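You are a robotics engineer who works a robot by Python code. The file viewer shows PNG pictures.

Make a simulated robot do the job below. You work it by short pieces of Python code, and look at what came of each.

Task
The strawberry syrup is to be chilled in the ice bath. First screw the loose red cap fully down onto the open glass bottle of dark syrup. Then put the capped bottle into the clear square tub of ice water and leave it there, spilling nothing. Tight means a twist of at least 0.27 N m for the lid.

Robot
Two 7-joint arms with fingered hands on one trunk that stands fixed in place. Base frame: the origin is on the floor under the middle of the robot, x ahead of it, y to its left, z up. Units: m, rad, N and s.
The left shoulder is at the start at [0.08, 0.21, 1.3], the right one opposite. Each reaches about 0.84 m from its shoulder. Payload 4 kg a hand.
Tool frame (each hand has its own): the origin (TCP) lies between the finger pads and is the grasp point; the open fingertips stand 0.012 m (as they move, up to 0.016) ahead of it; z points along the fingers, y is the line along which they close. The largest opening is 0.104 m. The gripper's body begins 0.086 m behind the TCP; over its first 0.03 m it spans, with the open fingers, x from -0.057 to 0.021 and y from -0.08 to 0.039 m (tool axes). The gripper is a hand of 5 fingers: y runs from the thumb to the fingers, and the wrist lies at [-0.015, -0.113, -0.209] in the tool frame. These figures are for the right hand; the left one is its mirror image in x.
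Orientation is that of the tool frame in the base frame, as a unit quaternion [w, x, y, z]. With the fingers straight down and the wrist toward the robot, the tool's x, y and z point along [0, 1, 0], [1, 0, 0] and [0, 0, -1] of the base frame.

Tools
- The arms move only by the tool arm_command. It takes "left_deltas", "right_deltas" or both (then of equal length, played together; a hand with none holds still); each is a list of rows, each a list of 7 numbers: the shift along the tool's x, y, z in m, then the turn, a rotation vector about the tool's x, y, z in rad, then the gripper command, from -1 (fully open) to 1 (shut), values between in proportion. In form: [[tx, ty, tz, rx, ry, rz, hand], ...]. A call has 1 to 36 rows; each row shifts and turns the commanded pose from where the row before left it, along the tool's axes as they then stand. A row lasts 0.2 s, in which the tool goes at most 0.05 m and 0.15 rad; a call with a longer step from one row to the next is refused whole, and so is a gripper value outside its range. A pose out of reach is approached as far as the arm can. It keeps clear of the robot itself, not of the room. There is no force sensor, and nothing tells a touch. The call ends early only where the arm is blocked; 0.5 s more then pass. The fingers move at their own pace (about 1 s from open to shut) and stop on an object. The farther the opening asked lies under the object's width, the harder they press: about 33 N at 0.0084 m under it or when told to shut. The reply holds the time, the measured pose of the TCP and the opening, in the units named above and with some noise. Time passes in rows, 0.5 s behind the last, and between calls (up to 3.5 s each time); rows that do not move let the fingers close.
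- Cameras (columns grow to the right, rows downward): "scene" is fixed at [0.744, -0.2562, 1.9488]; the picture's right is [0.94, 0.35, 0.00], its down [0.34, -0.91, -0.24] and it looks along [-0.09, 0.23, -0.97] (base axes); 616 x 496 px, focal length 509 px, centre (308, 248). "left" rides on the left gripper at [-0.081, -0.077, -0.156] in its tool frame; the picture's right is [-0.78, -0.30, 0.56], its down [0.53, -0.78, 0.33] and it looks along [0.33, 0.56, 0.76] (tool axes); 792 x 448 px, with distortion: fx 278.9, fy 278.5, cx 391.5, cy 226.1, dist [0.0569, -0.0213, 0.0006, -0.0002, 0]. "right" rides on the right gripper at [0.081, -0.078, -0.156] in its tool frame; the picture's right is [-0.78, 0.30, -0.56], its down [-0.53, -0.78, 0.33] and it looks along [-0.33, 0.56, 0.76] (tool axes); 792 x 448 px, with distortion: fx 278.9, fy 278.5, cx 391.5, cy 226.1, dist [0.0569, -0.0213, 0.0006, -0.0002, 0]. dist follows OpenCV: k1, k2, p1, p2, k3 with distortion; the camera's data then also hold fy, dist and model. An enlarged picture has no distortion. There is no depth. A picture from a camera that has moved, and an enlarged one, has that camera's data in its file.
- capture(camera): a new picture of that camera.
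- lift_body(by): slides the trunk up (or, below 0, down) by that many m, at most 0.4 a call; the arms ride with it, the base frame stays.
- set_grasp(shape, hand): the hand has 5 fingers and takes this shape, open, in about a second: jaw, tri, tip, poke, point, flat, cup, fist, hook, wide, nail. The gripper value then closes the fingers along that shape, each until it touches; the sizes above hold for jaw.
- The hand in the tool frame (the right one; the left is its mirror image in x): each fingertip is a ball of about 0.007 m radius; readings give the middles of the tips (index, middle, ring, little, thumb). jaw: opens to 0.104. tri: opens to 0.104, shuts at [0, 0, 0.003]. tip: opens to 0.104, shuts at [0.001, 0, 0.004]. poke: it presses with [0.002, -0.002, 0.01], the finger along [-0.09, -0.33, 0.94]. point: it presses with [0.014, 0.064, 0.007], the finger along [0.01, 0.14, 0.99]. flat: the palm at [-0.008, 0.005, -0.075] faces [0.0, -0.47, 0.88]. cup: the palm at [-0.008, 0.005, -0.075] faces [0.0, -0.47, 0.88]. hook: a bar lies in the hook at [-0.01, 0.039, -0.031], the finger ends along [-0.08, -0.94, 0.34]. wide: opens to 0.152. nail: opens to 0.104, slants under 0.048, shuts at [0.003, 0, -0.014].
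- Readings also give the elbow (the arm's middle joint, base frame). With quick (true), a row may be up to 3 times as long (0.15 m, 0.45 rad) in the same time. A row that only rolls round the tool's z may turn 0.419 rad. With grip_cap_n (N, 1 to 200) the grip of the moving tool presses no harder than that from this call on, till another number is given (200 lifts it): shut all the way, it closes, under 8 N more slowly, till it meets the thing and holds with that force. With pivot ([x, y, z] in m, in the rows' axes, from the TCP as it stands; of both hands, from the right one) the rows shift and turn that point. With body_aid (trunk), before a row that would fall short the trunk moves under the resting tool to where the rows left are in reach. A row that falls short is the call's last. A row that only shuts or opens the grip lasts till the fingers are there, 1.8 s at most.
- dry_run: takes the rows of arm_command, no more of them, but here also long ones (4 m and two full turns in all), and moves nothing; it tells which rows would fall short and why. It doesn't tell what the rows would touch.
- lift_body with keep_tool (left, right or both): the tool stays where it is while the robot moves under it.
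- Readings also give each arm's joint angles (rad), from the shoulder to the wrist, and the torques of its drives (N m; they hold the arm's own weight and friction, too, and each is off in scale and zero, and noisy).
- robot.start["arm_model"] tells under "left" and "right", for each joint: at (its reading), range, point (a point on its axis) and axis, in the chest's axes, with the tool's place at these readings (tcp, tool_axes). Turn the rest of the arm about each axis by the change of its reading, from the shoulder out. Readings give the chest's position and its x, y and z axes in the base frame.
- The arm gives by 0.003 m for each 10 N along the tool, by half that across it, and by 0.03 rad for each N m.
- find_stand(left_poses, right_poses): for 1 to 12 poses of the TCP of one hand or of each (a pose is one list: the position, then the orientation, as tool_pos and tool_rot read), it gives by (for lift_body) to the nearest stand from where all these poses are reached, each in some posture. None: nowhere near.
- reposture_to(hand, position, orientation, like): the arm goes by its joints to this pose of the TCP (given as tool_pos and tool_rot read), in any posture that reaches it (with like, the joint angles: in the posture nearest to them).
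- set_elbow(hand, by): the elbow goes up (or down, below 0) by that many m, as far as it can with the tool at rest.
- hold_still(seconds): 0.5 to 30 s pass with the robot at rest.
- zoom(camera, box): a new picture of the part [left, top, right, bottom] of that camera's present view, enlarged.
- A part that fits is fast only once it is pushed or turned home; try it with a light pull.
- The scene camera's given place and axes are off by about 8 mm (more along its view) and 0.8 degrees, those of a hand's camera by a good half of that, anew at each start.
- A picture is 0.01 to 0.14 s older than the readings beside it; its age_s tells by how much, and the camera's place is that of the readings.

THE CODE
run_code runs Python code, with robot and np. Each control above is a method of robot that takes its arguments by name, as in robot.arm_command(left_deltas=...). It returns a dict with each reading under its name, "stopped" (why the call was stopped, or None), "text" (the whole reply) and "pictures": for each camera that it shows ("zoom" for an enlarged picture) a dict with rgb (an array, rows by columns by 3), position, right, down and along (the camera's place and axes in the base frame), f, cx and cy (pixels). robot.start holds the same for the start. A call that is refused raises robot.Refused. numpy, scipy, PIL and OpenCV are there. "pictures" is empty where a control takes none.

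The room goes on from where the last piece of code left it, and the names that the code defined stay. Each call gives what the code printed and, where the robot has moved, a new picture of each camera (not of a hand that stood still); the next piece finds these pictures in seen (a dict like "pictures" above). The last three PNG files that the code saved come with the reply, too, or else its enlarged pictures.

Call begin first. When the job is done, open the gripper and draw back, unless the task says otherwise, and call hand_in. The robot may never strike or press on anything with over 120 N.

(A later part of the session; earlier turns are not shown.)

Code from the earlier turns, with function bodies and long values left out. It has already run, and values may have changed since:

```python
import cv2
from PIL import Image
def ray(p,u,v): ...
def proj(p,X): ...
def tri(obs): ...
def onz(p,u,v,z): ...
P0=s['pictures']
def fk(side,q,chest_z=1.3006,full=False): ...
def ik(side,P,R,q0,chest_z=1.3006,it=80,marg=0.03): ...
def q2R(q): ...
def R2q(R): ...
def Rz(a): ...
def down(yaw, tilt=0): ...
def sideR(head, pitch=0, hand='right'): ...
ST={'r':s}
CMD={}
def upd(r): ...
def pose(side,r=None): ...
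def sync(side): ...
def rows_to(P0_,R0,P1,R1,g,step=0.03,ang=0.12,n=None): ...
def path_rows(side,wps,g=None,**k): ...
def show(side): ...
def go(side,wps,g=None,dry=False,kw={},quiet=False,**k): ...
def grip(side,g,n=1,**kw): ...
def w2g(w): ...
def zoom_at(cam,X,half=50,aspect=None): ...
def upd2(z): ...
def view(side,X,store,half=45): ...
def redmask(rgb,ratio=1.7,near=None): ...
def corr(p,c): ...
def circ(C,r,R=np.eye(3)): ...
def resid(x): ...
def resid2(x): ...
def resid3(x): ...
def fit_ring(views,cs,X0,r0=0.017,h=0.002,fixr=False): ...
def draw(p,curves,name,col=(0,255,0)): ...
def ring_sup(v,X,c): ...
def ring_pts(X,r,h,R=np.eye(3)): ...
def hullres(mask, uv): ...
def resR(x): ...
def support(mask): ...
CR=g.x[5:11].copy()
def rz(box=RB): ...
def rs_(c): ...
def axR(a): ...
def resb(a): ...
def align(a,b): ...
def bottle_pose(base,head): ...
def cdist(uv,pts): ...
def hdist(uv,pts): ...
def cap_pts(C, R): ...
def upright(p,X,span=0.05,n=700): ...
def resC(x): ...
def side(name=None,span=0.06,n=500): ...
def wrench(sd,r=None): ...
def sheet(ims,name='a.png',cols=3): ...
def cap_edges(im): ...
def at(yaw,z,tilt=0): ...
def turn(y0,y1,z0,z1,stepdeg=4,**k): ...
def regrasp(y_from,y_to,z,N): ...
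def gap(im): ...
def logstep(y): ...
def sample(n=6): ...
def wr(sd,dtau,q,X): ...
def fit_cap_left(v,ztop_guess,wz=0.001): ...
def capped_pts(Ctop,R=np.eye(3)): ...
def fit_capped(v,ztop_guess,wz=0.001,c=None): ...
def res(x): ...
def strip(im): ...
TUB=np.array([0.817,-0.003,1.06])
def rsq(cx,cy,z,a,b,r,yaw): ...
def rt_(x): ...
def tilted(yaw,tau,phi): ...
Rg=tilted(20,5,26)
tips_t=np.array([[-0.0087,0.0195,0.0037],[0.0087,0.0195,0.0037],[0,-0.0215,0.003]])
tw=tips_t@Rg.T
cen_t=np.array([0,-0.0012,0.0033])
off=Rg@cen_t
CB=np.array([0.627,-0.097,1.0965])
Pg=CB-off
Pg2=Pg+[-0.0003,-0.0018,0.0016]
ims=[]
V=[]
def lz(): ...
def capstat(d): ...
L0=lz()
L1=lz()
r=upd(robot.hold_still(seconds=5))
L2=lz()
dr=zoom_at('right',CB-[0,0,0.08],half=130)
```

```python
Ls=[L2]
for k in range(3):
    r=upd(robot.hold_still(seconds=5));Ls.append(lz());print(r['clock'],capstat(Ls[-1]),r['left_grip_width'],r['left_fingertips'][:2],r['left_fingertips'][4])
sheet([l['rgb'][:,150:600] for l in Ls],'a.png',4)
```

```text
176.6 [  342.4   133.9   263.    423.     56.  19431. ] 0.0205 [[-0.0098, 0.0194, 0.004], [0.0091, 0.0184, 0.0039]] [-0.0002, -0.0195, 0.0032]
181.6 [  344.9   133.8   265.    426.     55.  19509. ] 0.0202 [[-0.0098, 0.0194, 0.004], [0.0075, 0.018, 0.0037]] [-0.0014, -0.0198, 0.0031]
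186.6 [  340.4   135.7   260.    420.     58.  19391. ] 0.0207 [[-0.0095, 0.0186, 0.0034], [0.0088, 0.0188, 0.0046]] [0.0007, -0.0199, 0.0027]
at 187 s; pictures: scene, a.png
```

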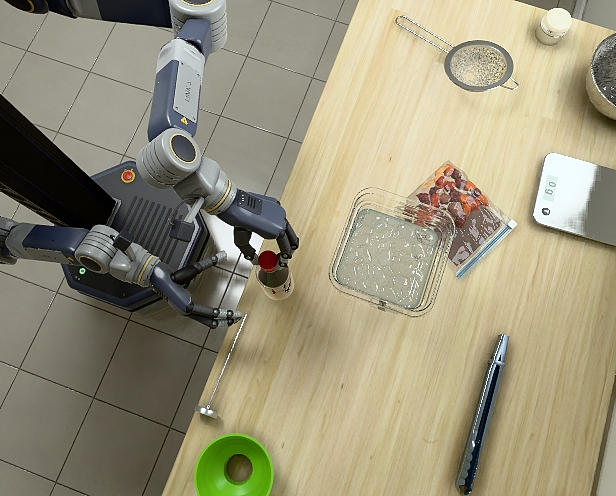

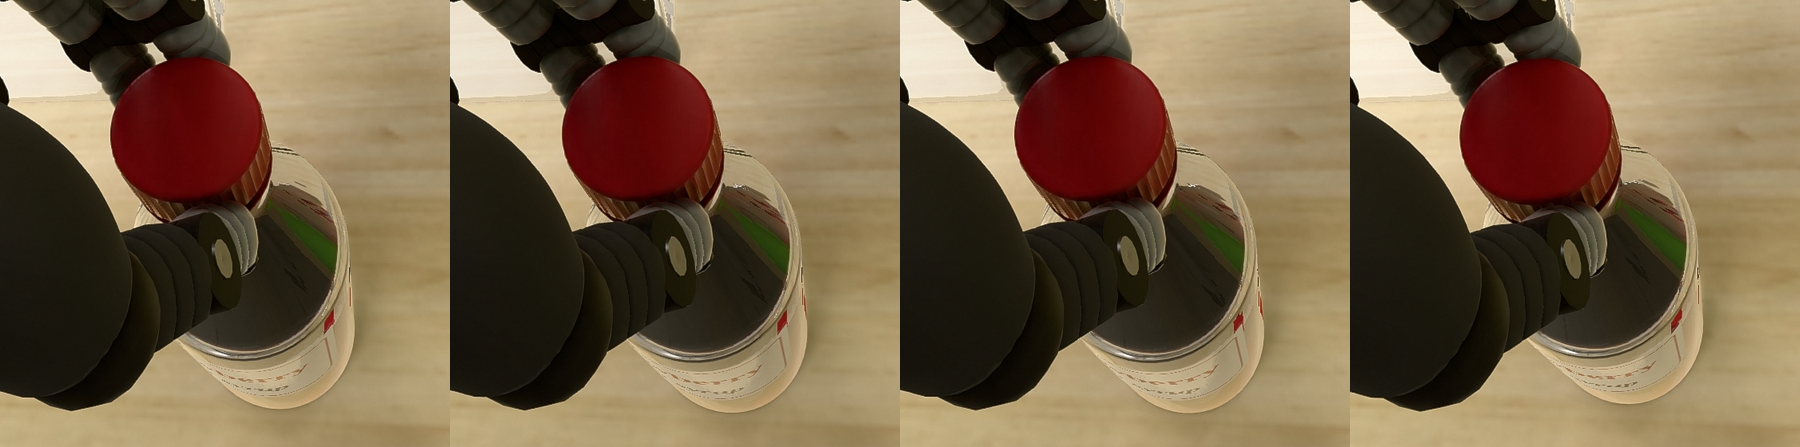

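```python
def lift(by):
    z0=ST['r']['chest position'][2];r=upd(robot.lift_body(by=by))
    for sd in CMD: CMD[sd]=(CMD[sd][0]+[0,0,by],CMD[sd][1])
    return r
Pt=np.array([0.800,0.005,CMD['left'][0][2]])
dr_=go('left',[(Pt,Rg)],dry=True)
if 'every row is in reach' in dr_['text']:
    lift(0.10);print(capstat(lz()));lift(0.105);show('left');print(capstat(lz()))
    Pt[2]=CMD['left'][0][2]
    go('left',[(Pt,Rg)],step=0.012)
    L3=lz();print(capstat(L3));Image.fromarray(L3['rgb']).save('a.png')
    ds=zoom_at('scene',Pt-[0,0,0.2],half=90);Image.fromarray(ds['rgb']).save('b.png')
```

```text
every row is in reach
left fingertips at the last pose, as now bent (base frame): [[0.82, 0.003, 1.113], [0.816, 0.019, 1.105], [0.775, 0.052, 1.158], [0.77, 0.064, 1.157], [0.782, -0.001, 1.106]]
[  342.8   135.1   263.    423.     56.  19571. ]
left pos [ 0.6284 -0.0959  1.3152] err [ 0.0013  0.0012 -0.0035] roterr [0.003  0.012  0.0029] w 0.0206 
  q [0.023, 1.559, -1.302, 1.234, 0.744, -1.382, 1.658] tau [-0.18, 16.75, 7.33, 1.45, -1.34, 1.09, 0.13] elbow [0.3786, 0.2357, 1.4163] chest 1.4231 t 190.2
[  344.7   133.7   265.    425.     55.  19440. ]
left pos [0.8005 0.0057 1.3151] err [ 0.0005  0.0007 -0.0036] roterr [0.0007 0.0088 0.0033] w 0.0212 
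  q [-0.093, 1.621, -1.182, 0.363, 0.948, -0.951, 0.984] tau [0.33, 20.3, 2.81, 3.57, -0.42, 1.92, 0.18] elbow [0.3789, 0.2016, 1.4288] chest 1.4204 t 194.7
[  342.3   134.    261.    422.     57.  18952. ]
at 195 s; pictures: scene, right, left, a.png, b.png
```

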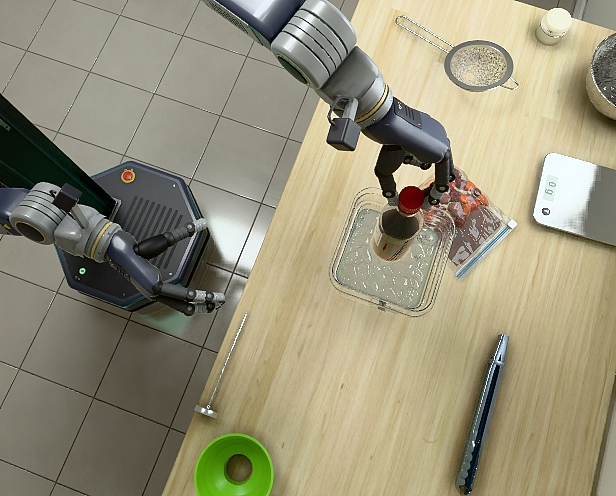

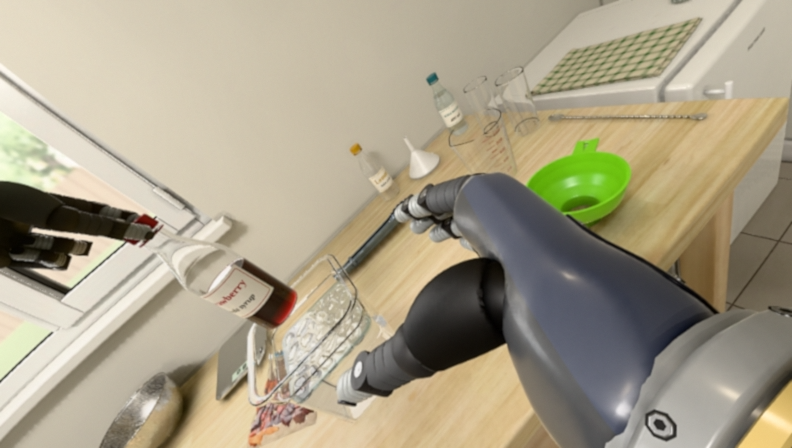

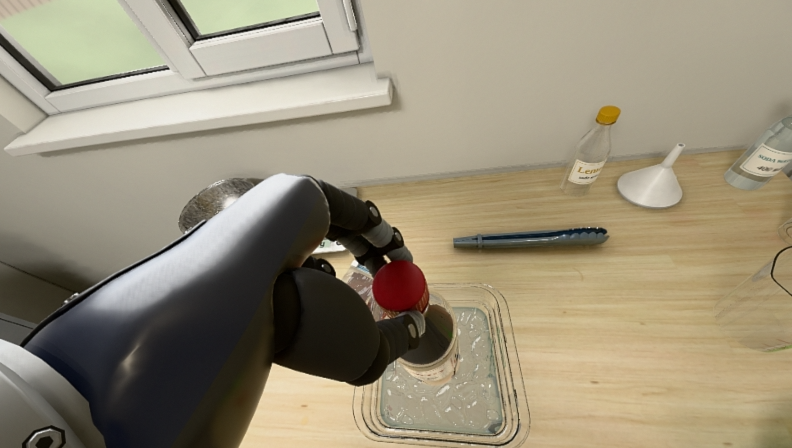

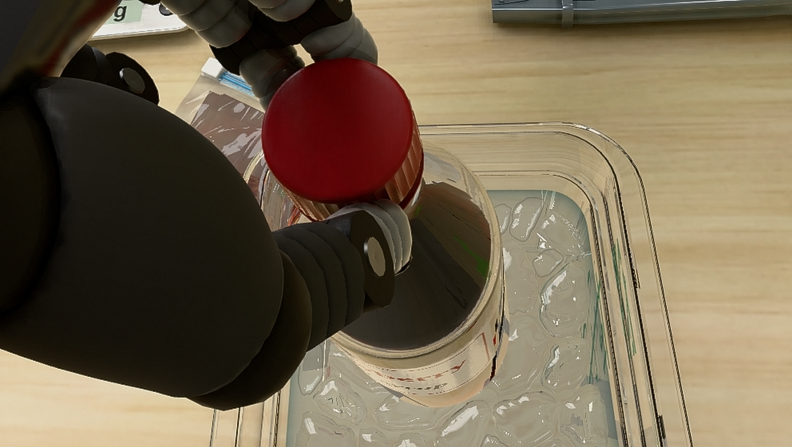

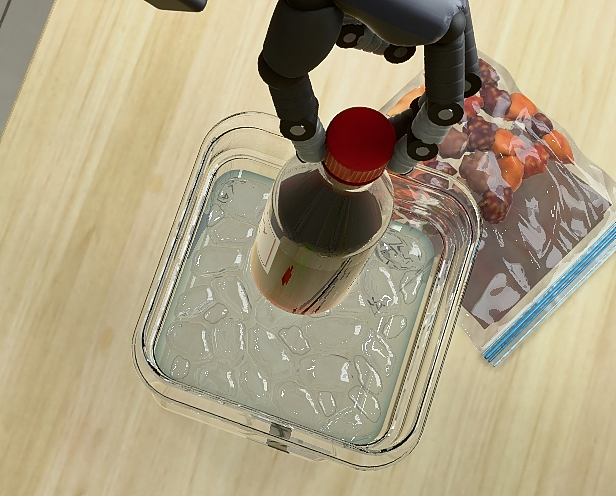

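```python
lift(-0.075);show('left')
Pn=CMD['left'][0].copy()
go('left',[(Pn-[0,0,0.06],Rg)],step=0.005);print(capstat(lz()))
lift(-0.02);lift(-0.02)
Pn=CMD['left'][0].copy()
go('left',[(Pn-[0,0,0.02],Rg)],step=0.004)
L3=lz();print(capstat(L3))
ds=zoom_at('scene',TUB,half=90);Image.fromarray(ds['rgb']).save('b.png')
dr=zoom_at('right',TUB-[0,0,0.03],half=90);Image.fromarray(upright(corr(dr,CR),TUB-[0,0,0.03],0.36,700)).save('a.png')
```

```text
left pos [0.7998 0.0069 1.2408] err [-0.0002  0.0019 -0.0029] roterr [0.0007 0.0088 0.0033] w 0.0212 
  q [-0.087, 1.616, -1.185, 0.372, 0.948, -0.951, 0.99] tau [0.56, 20.25, 2.86, 3.6, -0.45, 2.1, 0.2] elbow [0.3803, 0.2032, 1.3557] chest 1.3498 t 196.2
left pos [0.7995 0.0068 1.1809] err [-0.0005  0.0018 -0.0028] roterr [0.0007 0.0088 0.0033] w 0.0207 
  q [-0.066, 1.503, -1.196, 0.419, 0.887, -0.867, 1.045] tau [0.51, 19.9, 3.44, 3.45, -0.29, 1.57, 0.05] elbow [0.3776, 0.2091, 1.3217] chest 1.3498 t 199.3
[  341.8   134.2   261.    422.     57.  19131. ]
left pos [0.7989 0.0052 1.1215] err [-0.0011  0.0002 -0.0022] roterr [0.0007 0.0088 0.0033] w 0.0208 
  q [-0.066, 1.473, -1.216, 0.412, 0.887, -0.829, 1.058] tau [0.06, 17.78, 2.88, 2.9, -0.33, 1.36, 0.02] elbow [0.3785, 0.2074, 1.2724] chest 1.3094 t 203.3
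[  341.8   133.8   261.    422.     57.  19085. ]
at 205 s; pictures: scene, right, left, b.png, a.png
```

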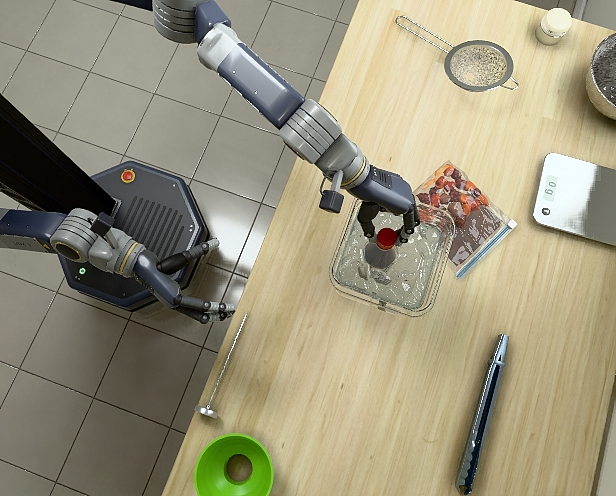

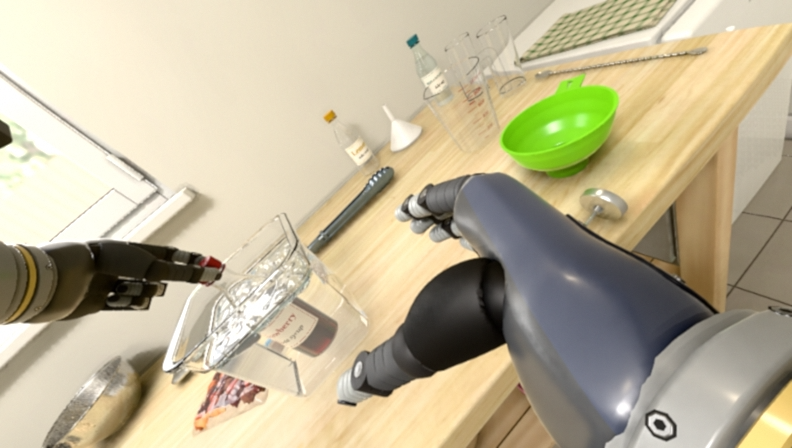

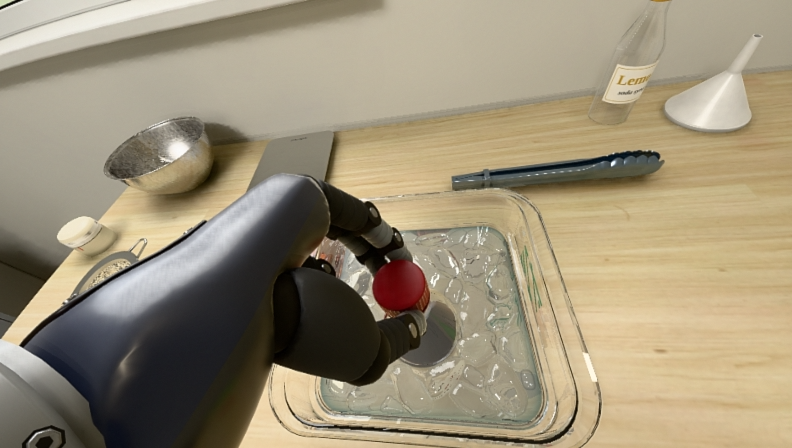

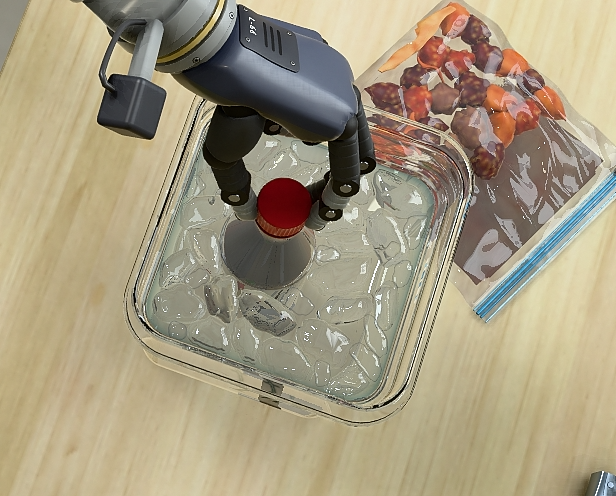

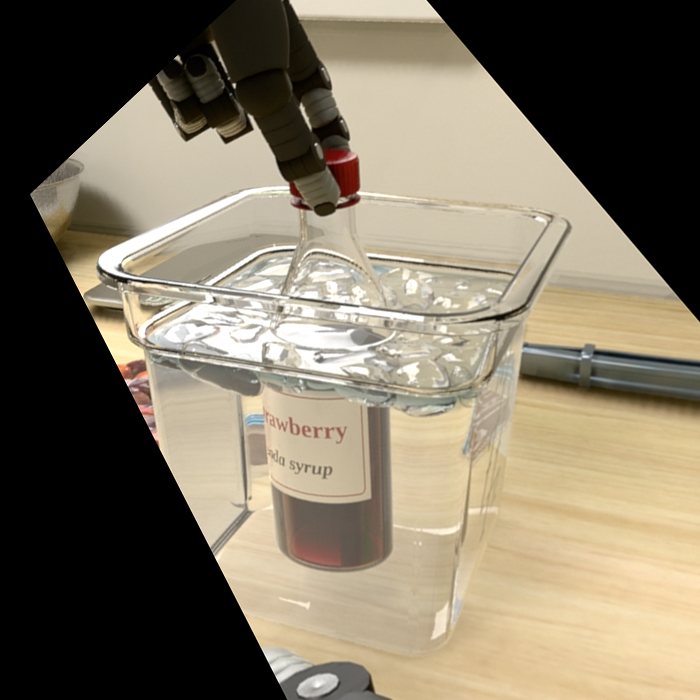

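```python
Pn=CMD['left'][0].copy()
r=go('left',[(Pn-[0,0,0.011],Rg)],step=0.003);base=np.array(r['left_joint torques'])
for dz in(0.014,0.016,0.018,0.020,0.022,0.024,0.026):
    r=go('left',[(Pn-[0,0,dz],Rg)],step=0.002);t=np.array(r['left_joint torques'])
    if t[5]<base[5]-0.4 and t[1]<base[1]-1.0: print('down',dz);break
print(capstat(lz()))
dr=zoom_at('right',TUB-[0,0,0.03],half=90);Image.fromarray(upright(corr(dr,CR),TUB-[0,0,0.03],0.36,700)).save('a.png')
```

```text
left pos [0.7989 0.0066 1.1112] err [-0.0011  0.0016 -0.0015] roterr [-0.0003  0.0062 -0.0004] w 0.0207 
  q [-0.065, 1.456, -1.218, 0.415, 0.874, -0.815, 1.066] tau [0.25, 17.42, 2.71, 3.25, -0.37, 1.31, 0.07] elbow [0.3772, 0.2086, 1.2677] chest 1.3094 t 209.3
left pos [0.8003 0.0065 1.1072] err [ 0.0003  0.0015 -0.0025] roterr [-0.0003  0.0062 -0.0004] w 0.0207 
  q [-0.072, 1.45, -1.216, 0.4, 0.876, -0.803, 1.059] tau [0.12, 18.16, 2.6, 3.29, -0.38, 1.11, 0.07] elbow [0.3767, 0.2077, 1.267] chest 1.3094 t 210.9
left pos [0.8004 0.0057 1.1045] err [ 0.0004  0.0007 -0.0032] roterr [-0.0003  0.0062 -0.0004] w 0.0207 
  q [-0.075, 1.449, -1.215, 0.394, 0.874, -0.799, 1.059] tau [0.49, 17.28, 2.44, 3.18, -0.38, 1.1, 0.07] elbow [0.3744, 0.203, 1.2649] chest 1.3094 t 211.8
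left pos [0.7997 0.0065 1.103 ] err [-0.0003  0.0015 -0.0027] roterr [-0.0003  0.0062 -0.0004] w 0.0207 
  q [-0.075, 1.445, -1.215, 0.394, 0.873, -0.798, 1.061] tau [-0.26, 17.46, 2.54, 2.76, -0.38, 1.29, 0.07] elbow [0.377, 0.2056, 1.2641] chest 1.3094 t 212.4
left pos [0.7997 0.0069 1.1025] err [-0.0003  0.0019 -0.0012] roterr [-0.0002  0.0067  0.0007] w 0.0207 
  q [-0.075, 1.443, -1.215, 0.393, 0.871, -0.792, 1.059] tau [-0.08, 15.27, 2.27, 2.11, -0.2, 0.46, -0.13] elbow [0.377, 0.2056, 1.2641] chest 1.3097 t 213.3
down 0.02
[  342.    132.5   261.    424.     55.  19301. ]
at 214 s; pictures: scene, left, a.png
```

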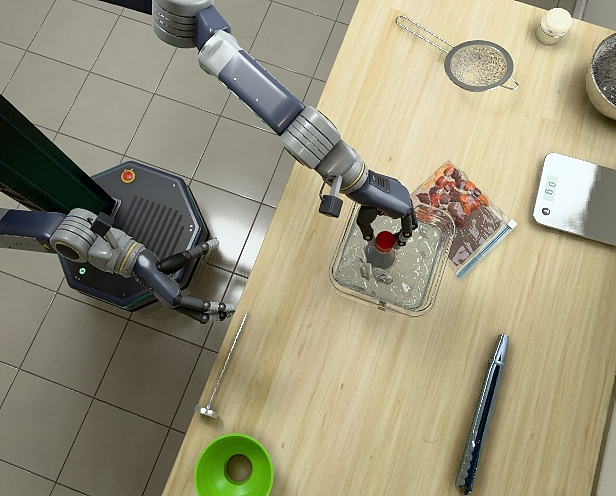

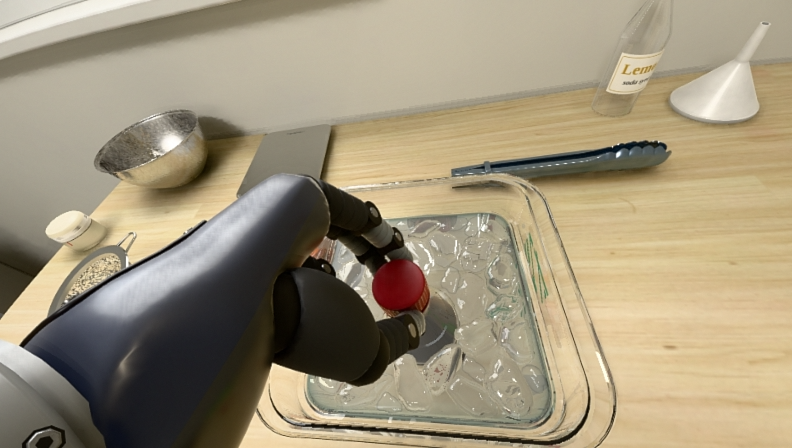

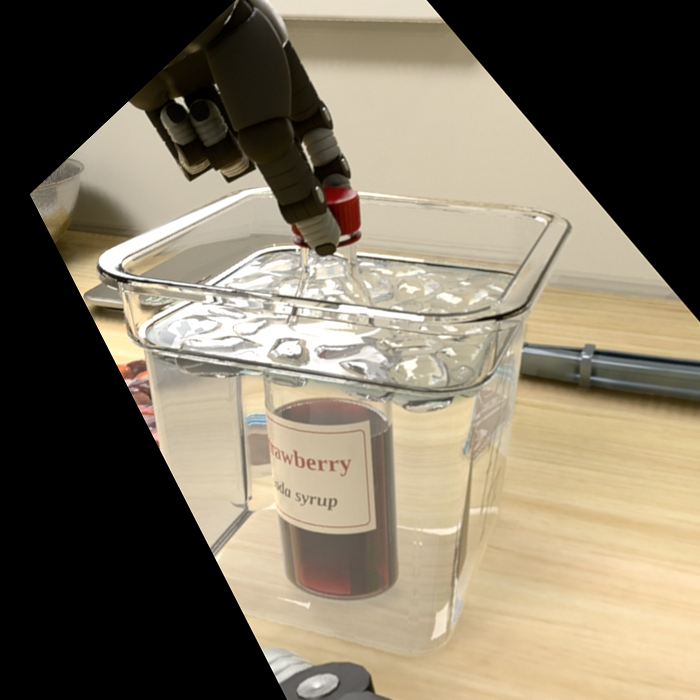

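```python
def rv(n=500):
    dr=zoom_at('right',TUB-[0,0,0.03],half=90);return upright(corr(dr,CR),TUB-[0,0,0.03],0.32,n)
grip('left',1,n=3,grip_cap_n=4);ims=[rv()]
grip('left',w2g(0.036));ims.append(rv());print(capstat(lz()))
grip('left',w2g(0.046));upd(robot.hold_still(seconds=2));ims.append(rv());print(capstat(lz()));show('left')
sheet(ims)
```

```text
left width 0.0248 [[-0.009, 0.0201, 0.004], [0.0083, 0.0196, 0.0037], [0.0253, -0.0053, -0.0642], [0.0356, -0.0053, -0.0695], [0.0001, -0.0217, 0.0037]]
left width 0.0342 [[-0.0096, 0.0242, 0.0045], [0.0075, 0.025, 0.0036], [0.0254, -0.0061, -0.0593], [0.0362, -0.0092, -0.0651], [-0.0003, -0.0263, 0.0032]]
[  402.4   106.9   322.    477.     23.  21278. ]
left width 0.0444 [[-0.0096, 0.0299, 0.005], [0.008, 0.0301, 0.0035], [0.0247, -0.0074, -0.0545], [0.0374, -0.009, -0.0618], [0.0003, -0.0306, 0.0034]]
[  397.2   101.7   318.    471.     18.  21076. ]
left pos [0.7983 0.0077 1.1001] err [-0.0017  0.0027 -0.0036] roterr [0.0006 0.0084 0.0021] w 0.0445 
  q [-0.073, 1.44, -1.216, 0.4, 0.867, -0.794, 1.065] tau [0.08, 16.72, 2.47, 2.76, -0.31, 0.96, -0.01] elbow [0.3751, 0.205, 1.265] chest 1.3096 t 221.2
at 221 s; pictures: scene, left, a.png
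```

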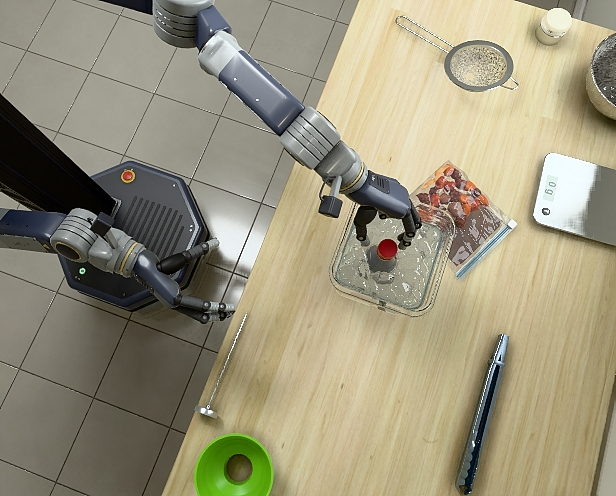

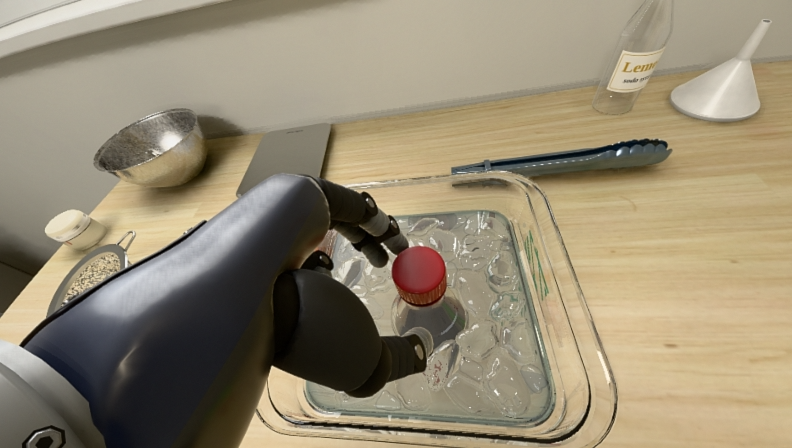

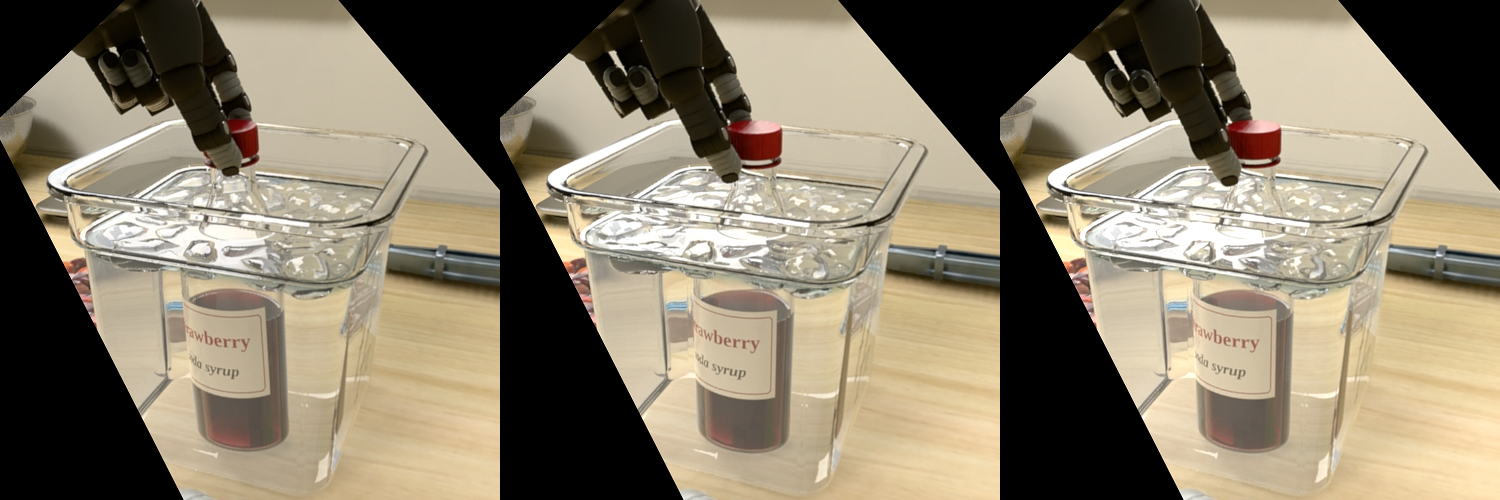

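```python
grip('left',w2g(0.066))
Pn=CMD['left'][0].copy()
go('left',[(Pn+[0,0,0.03],Rg)],step=0.006,quiet=True)
go('left',[(Pn+[0,0,0.09],Rg),([0.62,0.06,1.24],down(5))],step=0.02,ang=0.08)
grip('left',-1)
upd(robot.hold_still(seconds=3))
BTc=np.array([0.806,-0.005,1.1])
dr=zoom_at('right',BTc,half=38);a=upright(corr(dr,CR),BTc,0.08,600)
sheet([a,rv(600)],'a.png',2)
sc=robot.capture(camera='scene')['pictures']['scene']['rgb']
Image.fromarray(np.hstack([P0['scene']['rgb'],sc,cv2.absdiff(P0['scene']['rgb'],sc)])).save('b.png')
dl=zoom_at('left',TUB,half=100);Image.fromarray(dl['rgb']).save('c.png')
```

```text
left width 0.0673 [[-0.0091, 0.0396, 0.0038], [0.0073, 0.0397, 0.0044], [0.0247, -0.0074, -0.0545], [0.0374, -0.009, -0.0618], [-0.001, -0.0408, 0.0032]]
left pos [0.6212 0.0615 1.2387] err [ 0.0012  0.0015 -0.0013] roterr [-0.0047  0.0097 -0.001 ] w 0.0678 
  q [0.274, 1.7, -1.225, 1.218, 1.033, -1.581, 0.948] tau [0.11, 13.08, 5.19, 0.46, -0.6, 0.47, 0.02] elbow [0.364, 0.3058, 1.3438] chest 1.3099 t 227.0
left width 0.0975 [[-0.009, 0.0565, 0.0042], [0.0084, 0.0574, 0.0041], [0.0247, -0.0074, -0.0545], [0.0374, -0.009, -0.0618], [-0.0002, -0.0591, 0.0013]]
at 238 s; pictures: scene, left, a.png, b.png, c.png
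```

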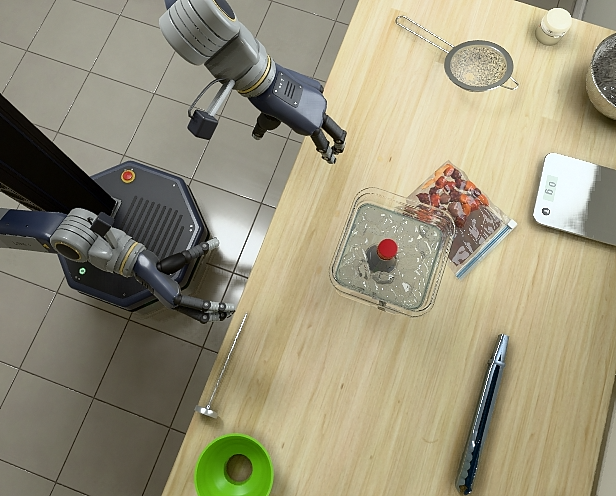

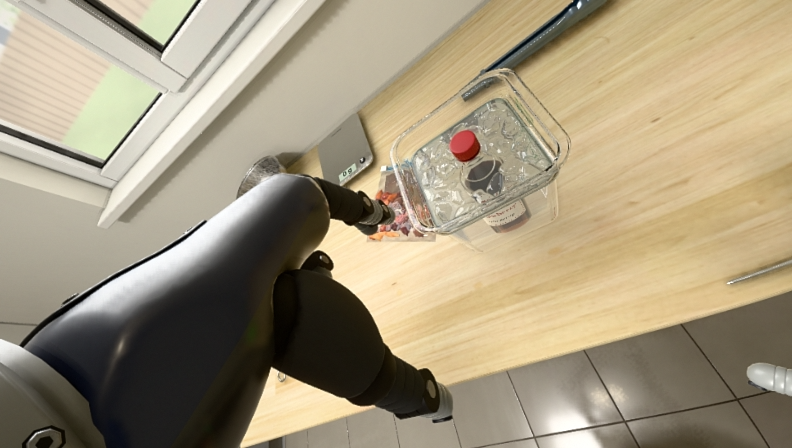

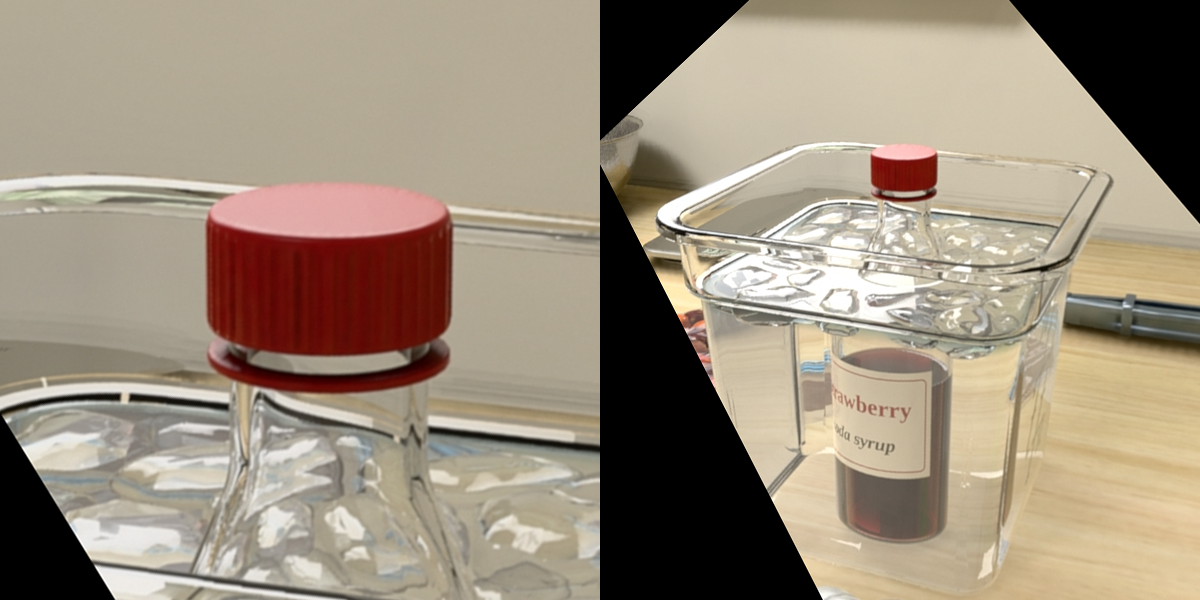

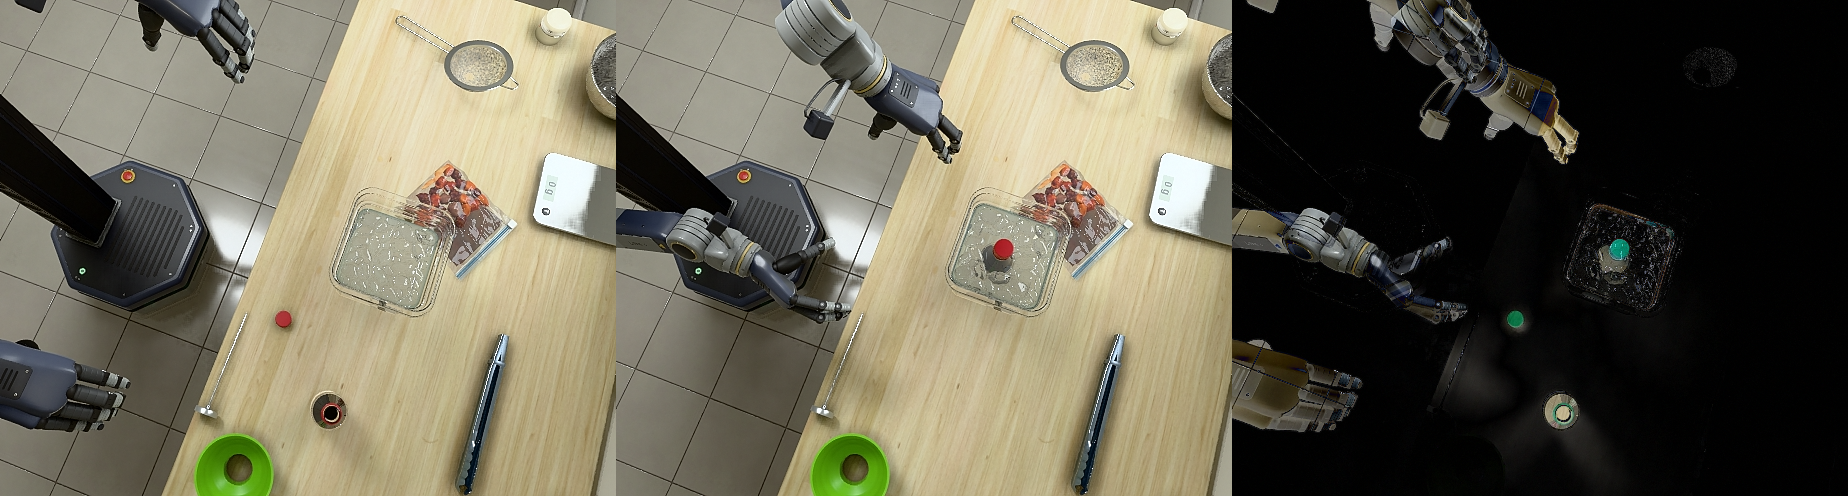

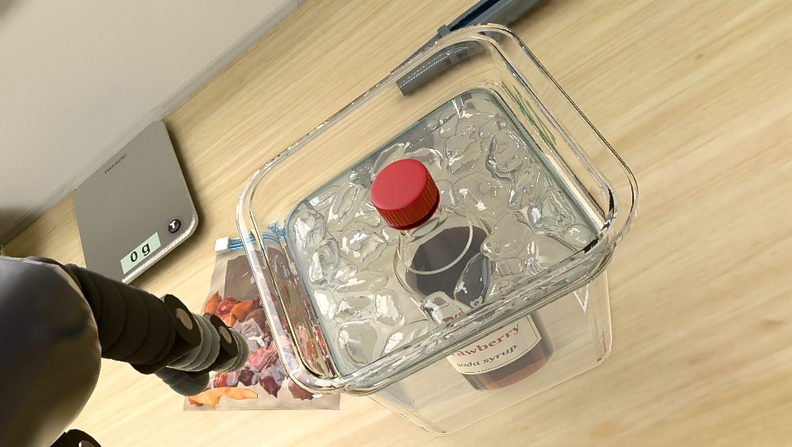

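Request:
hand_in()

```text
Handed in.
```

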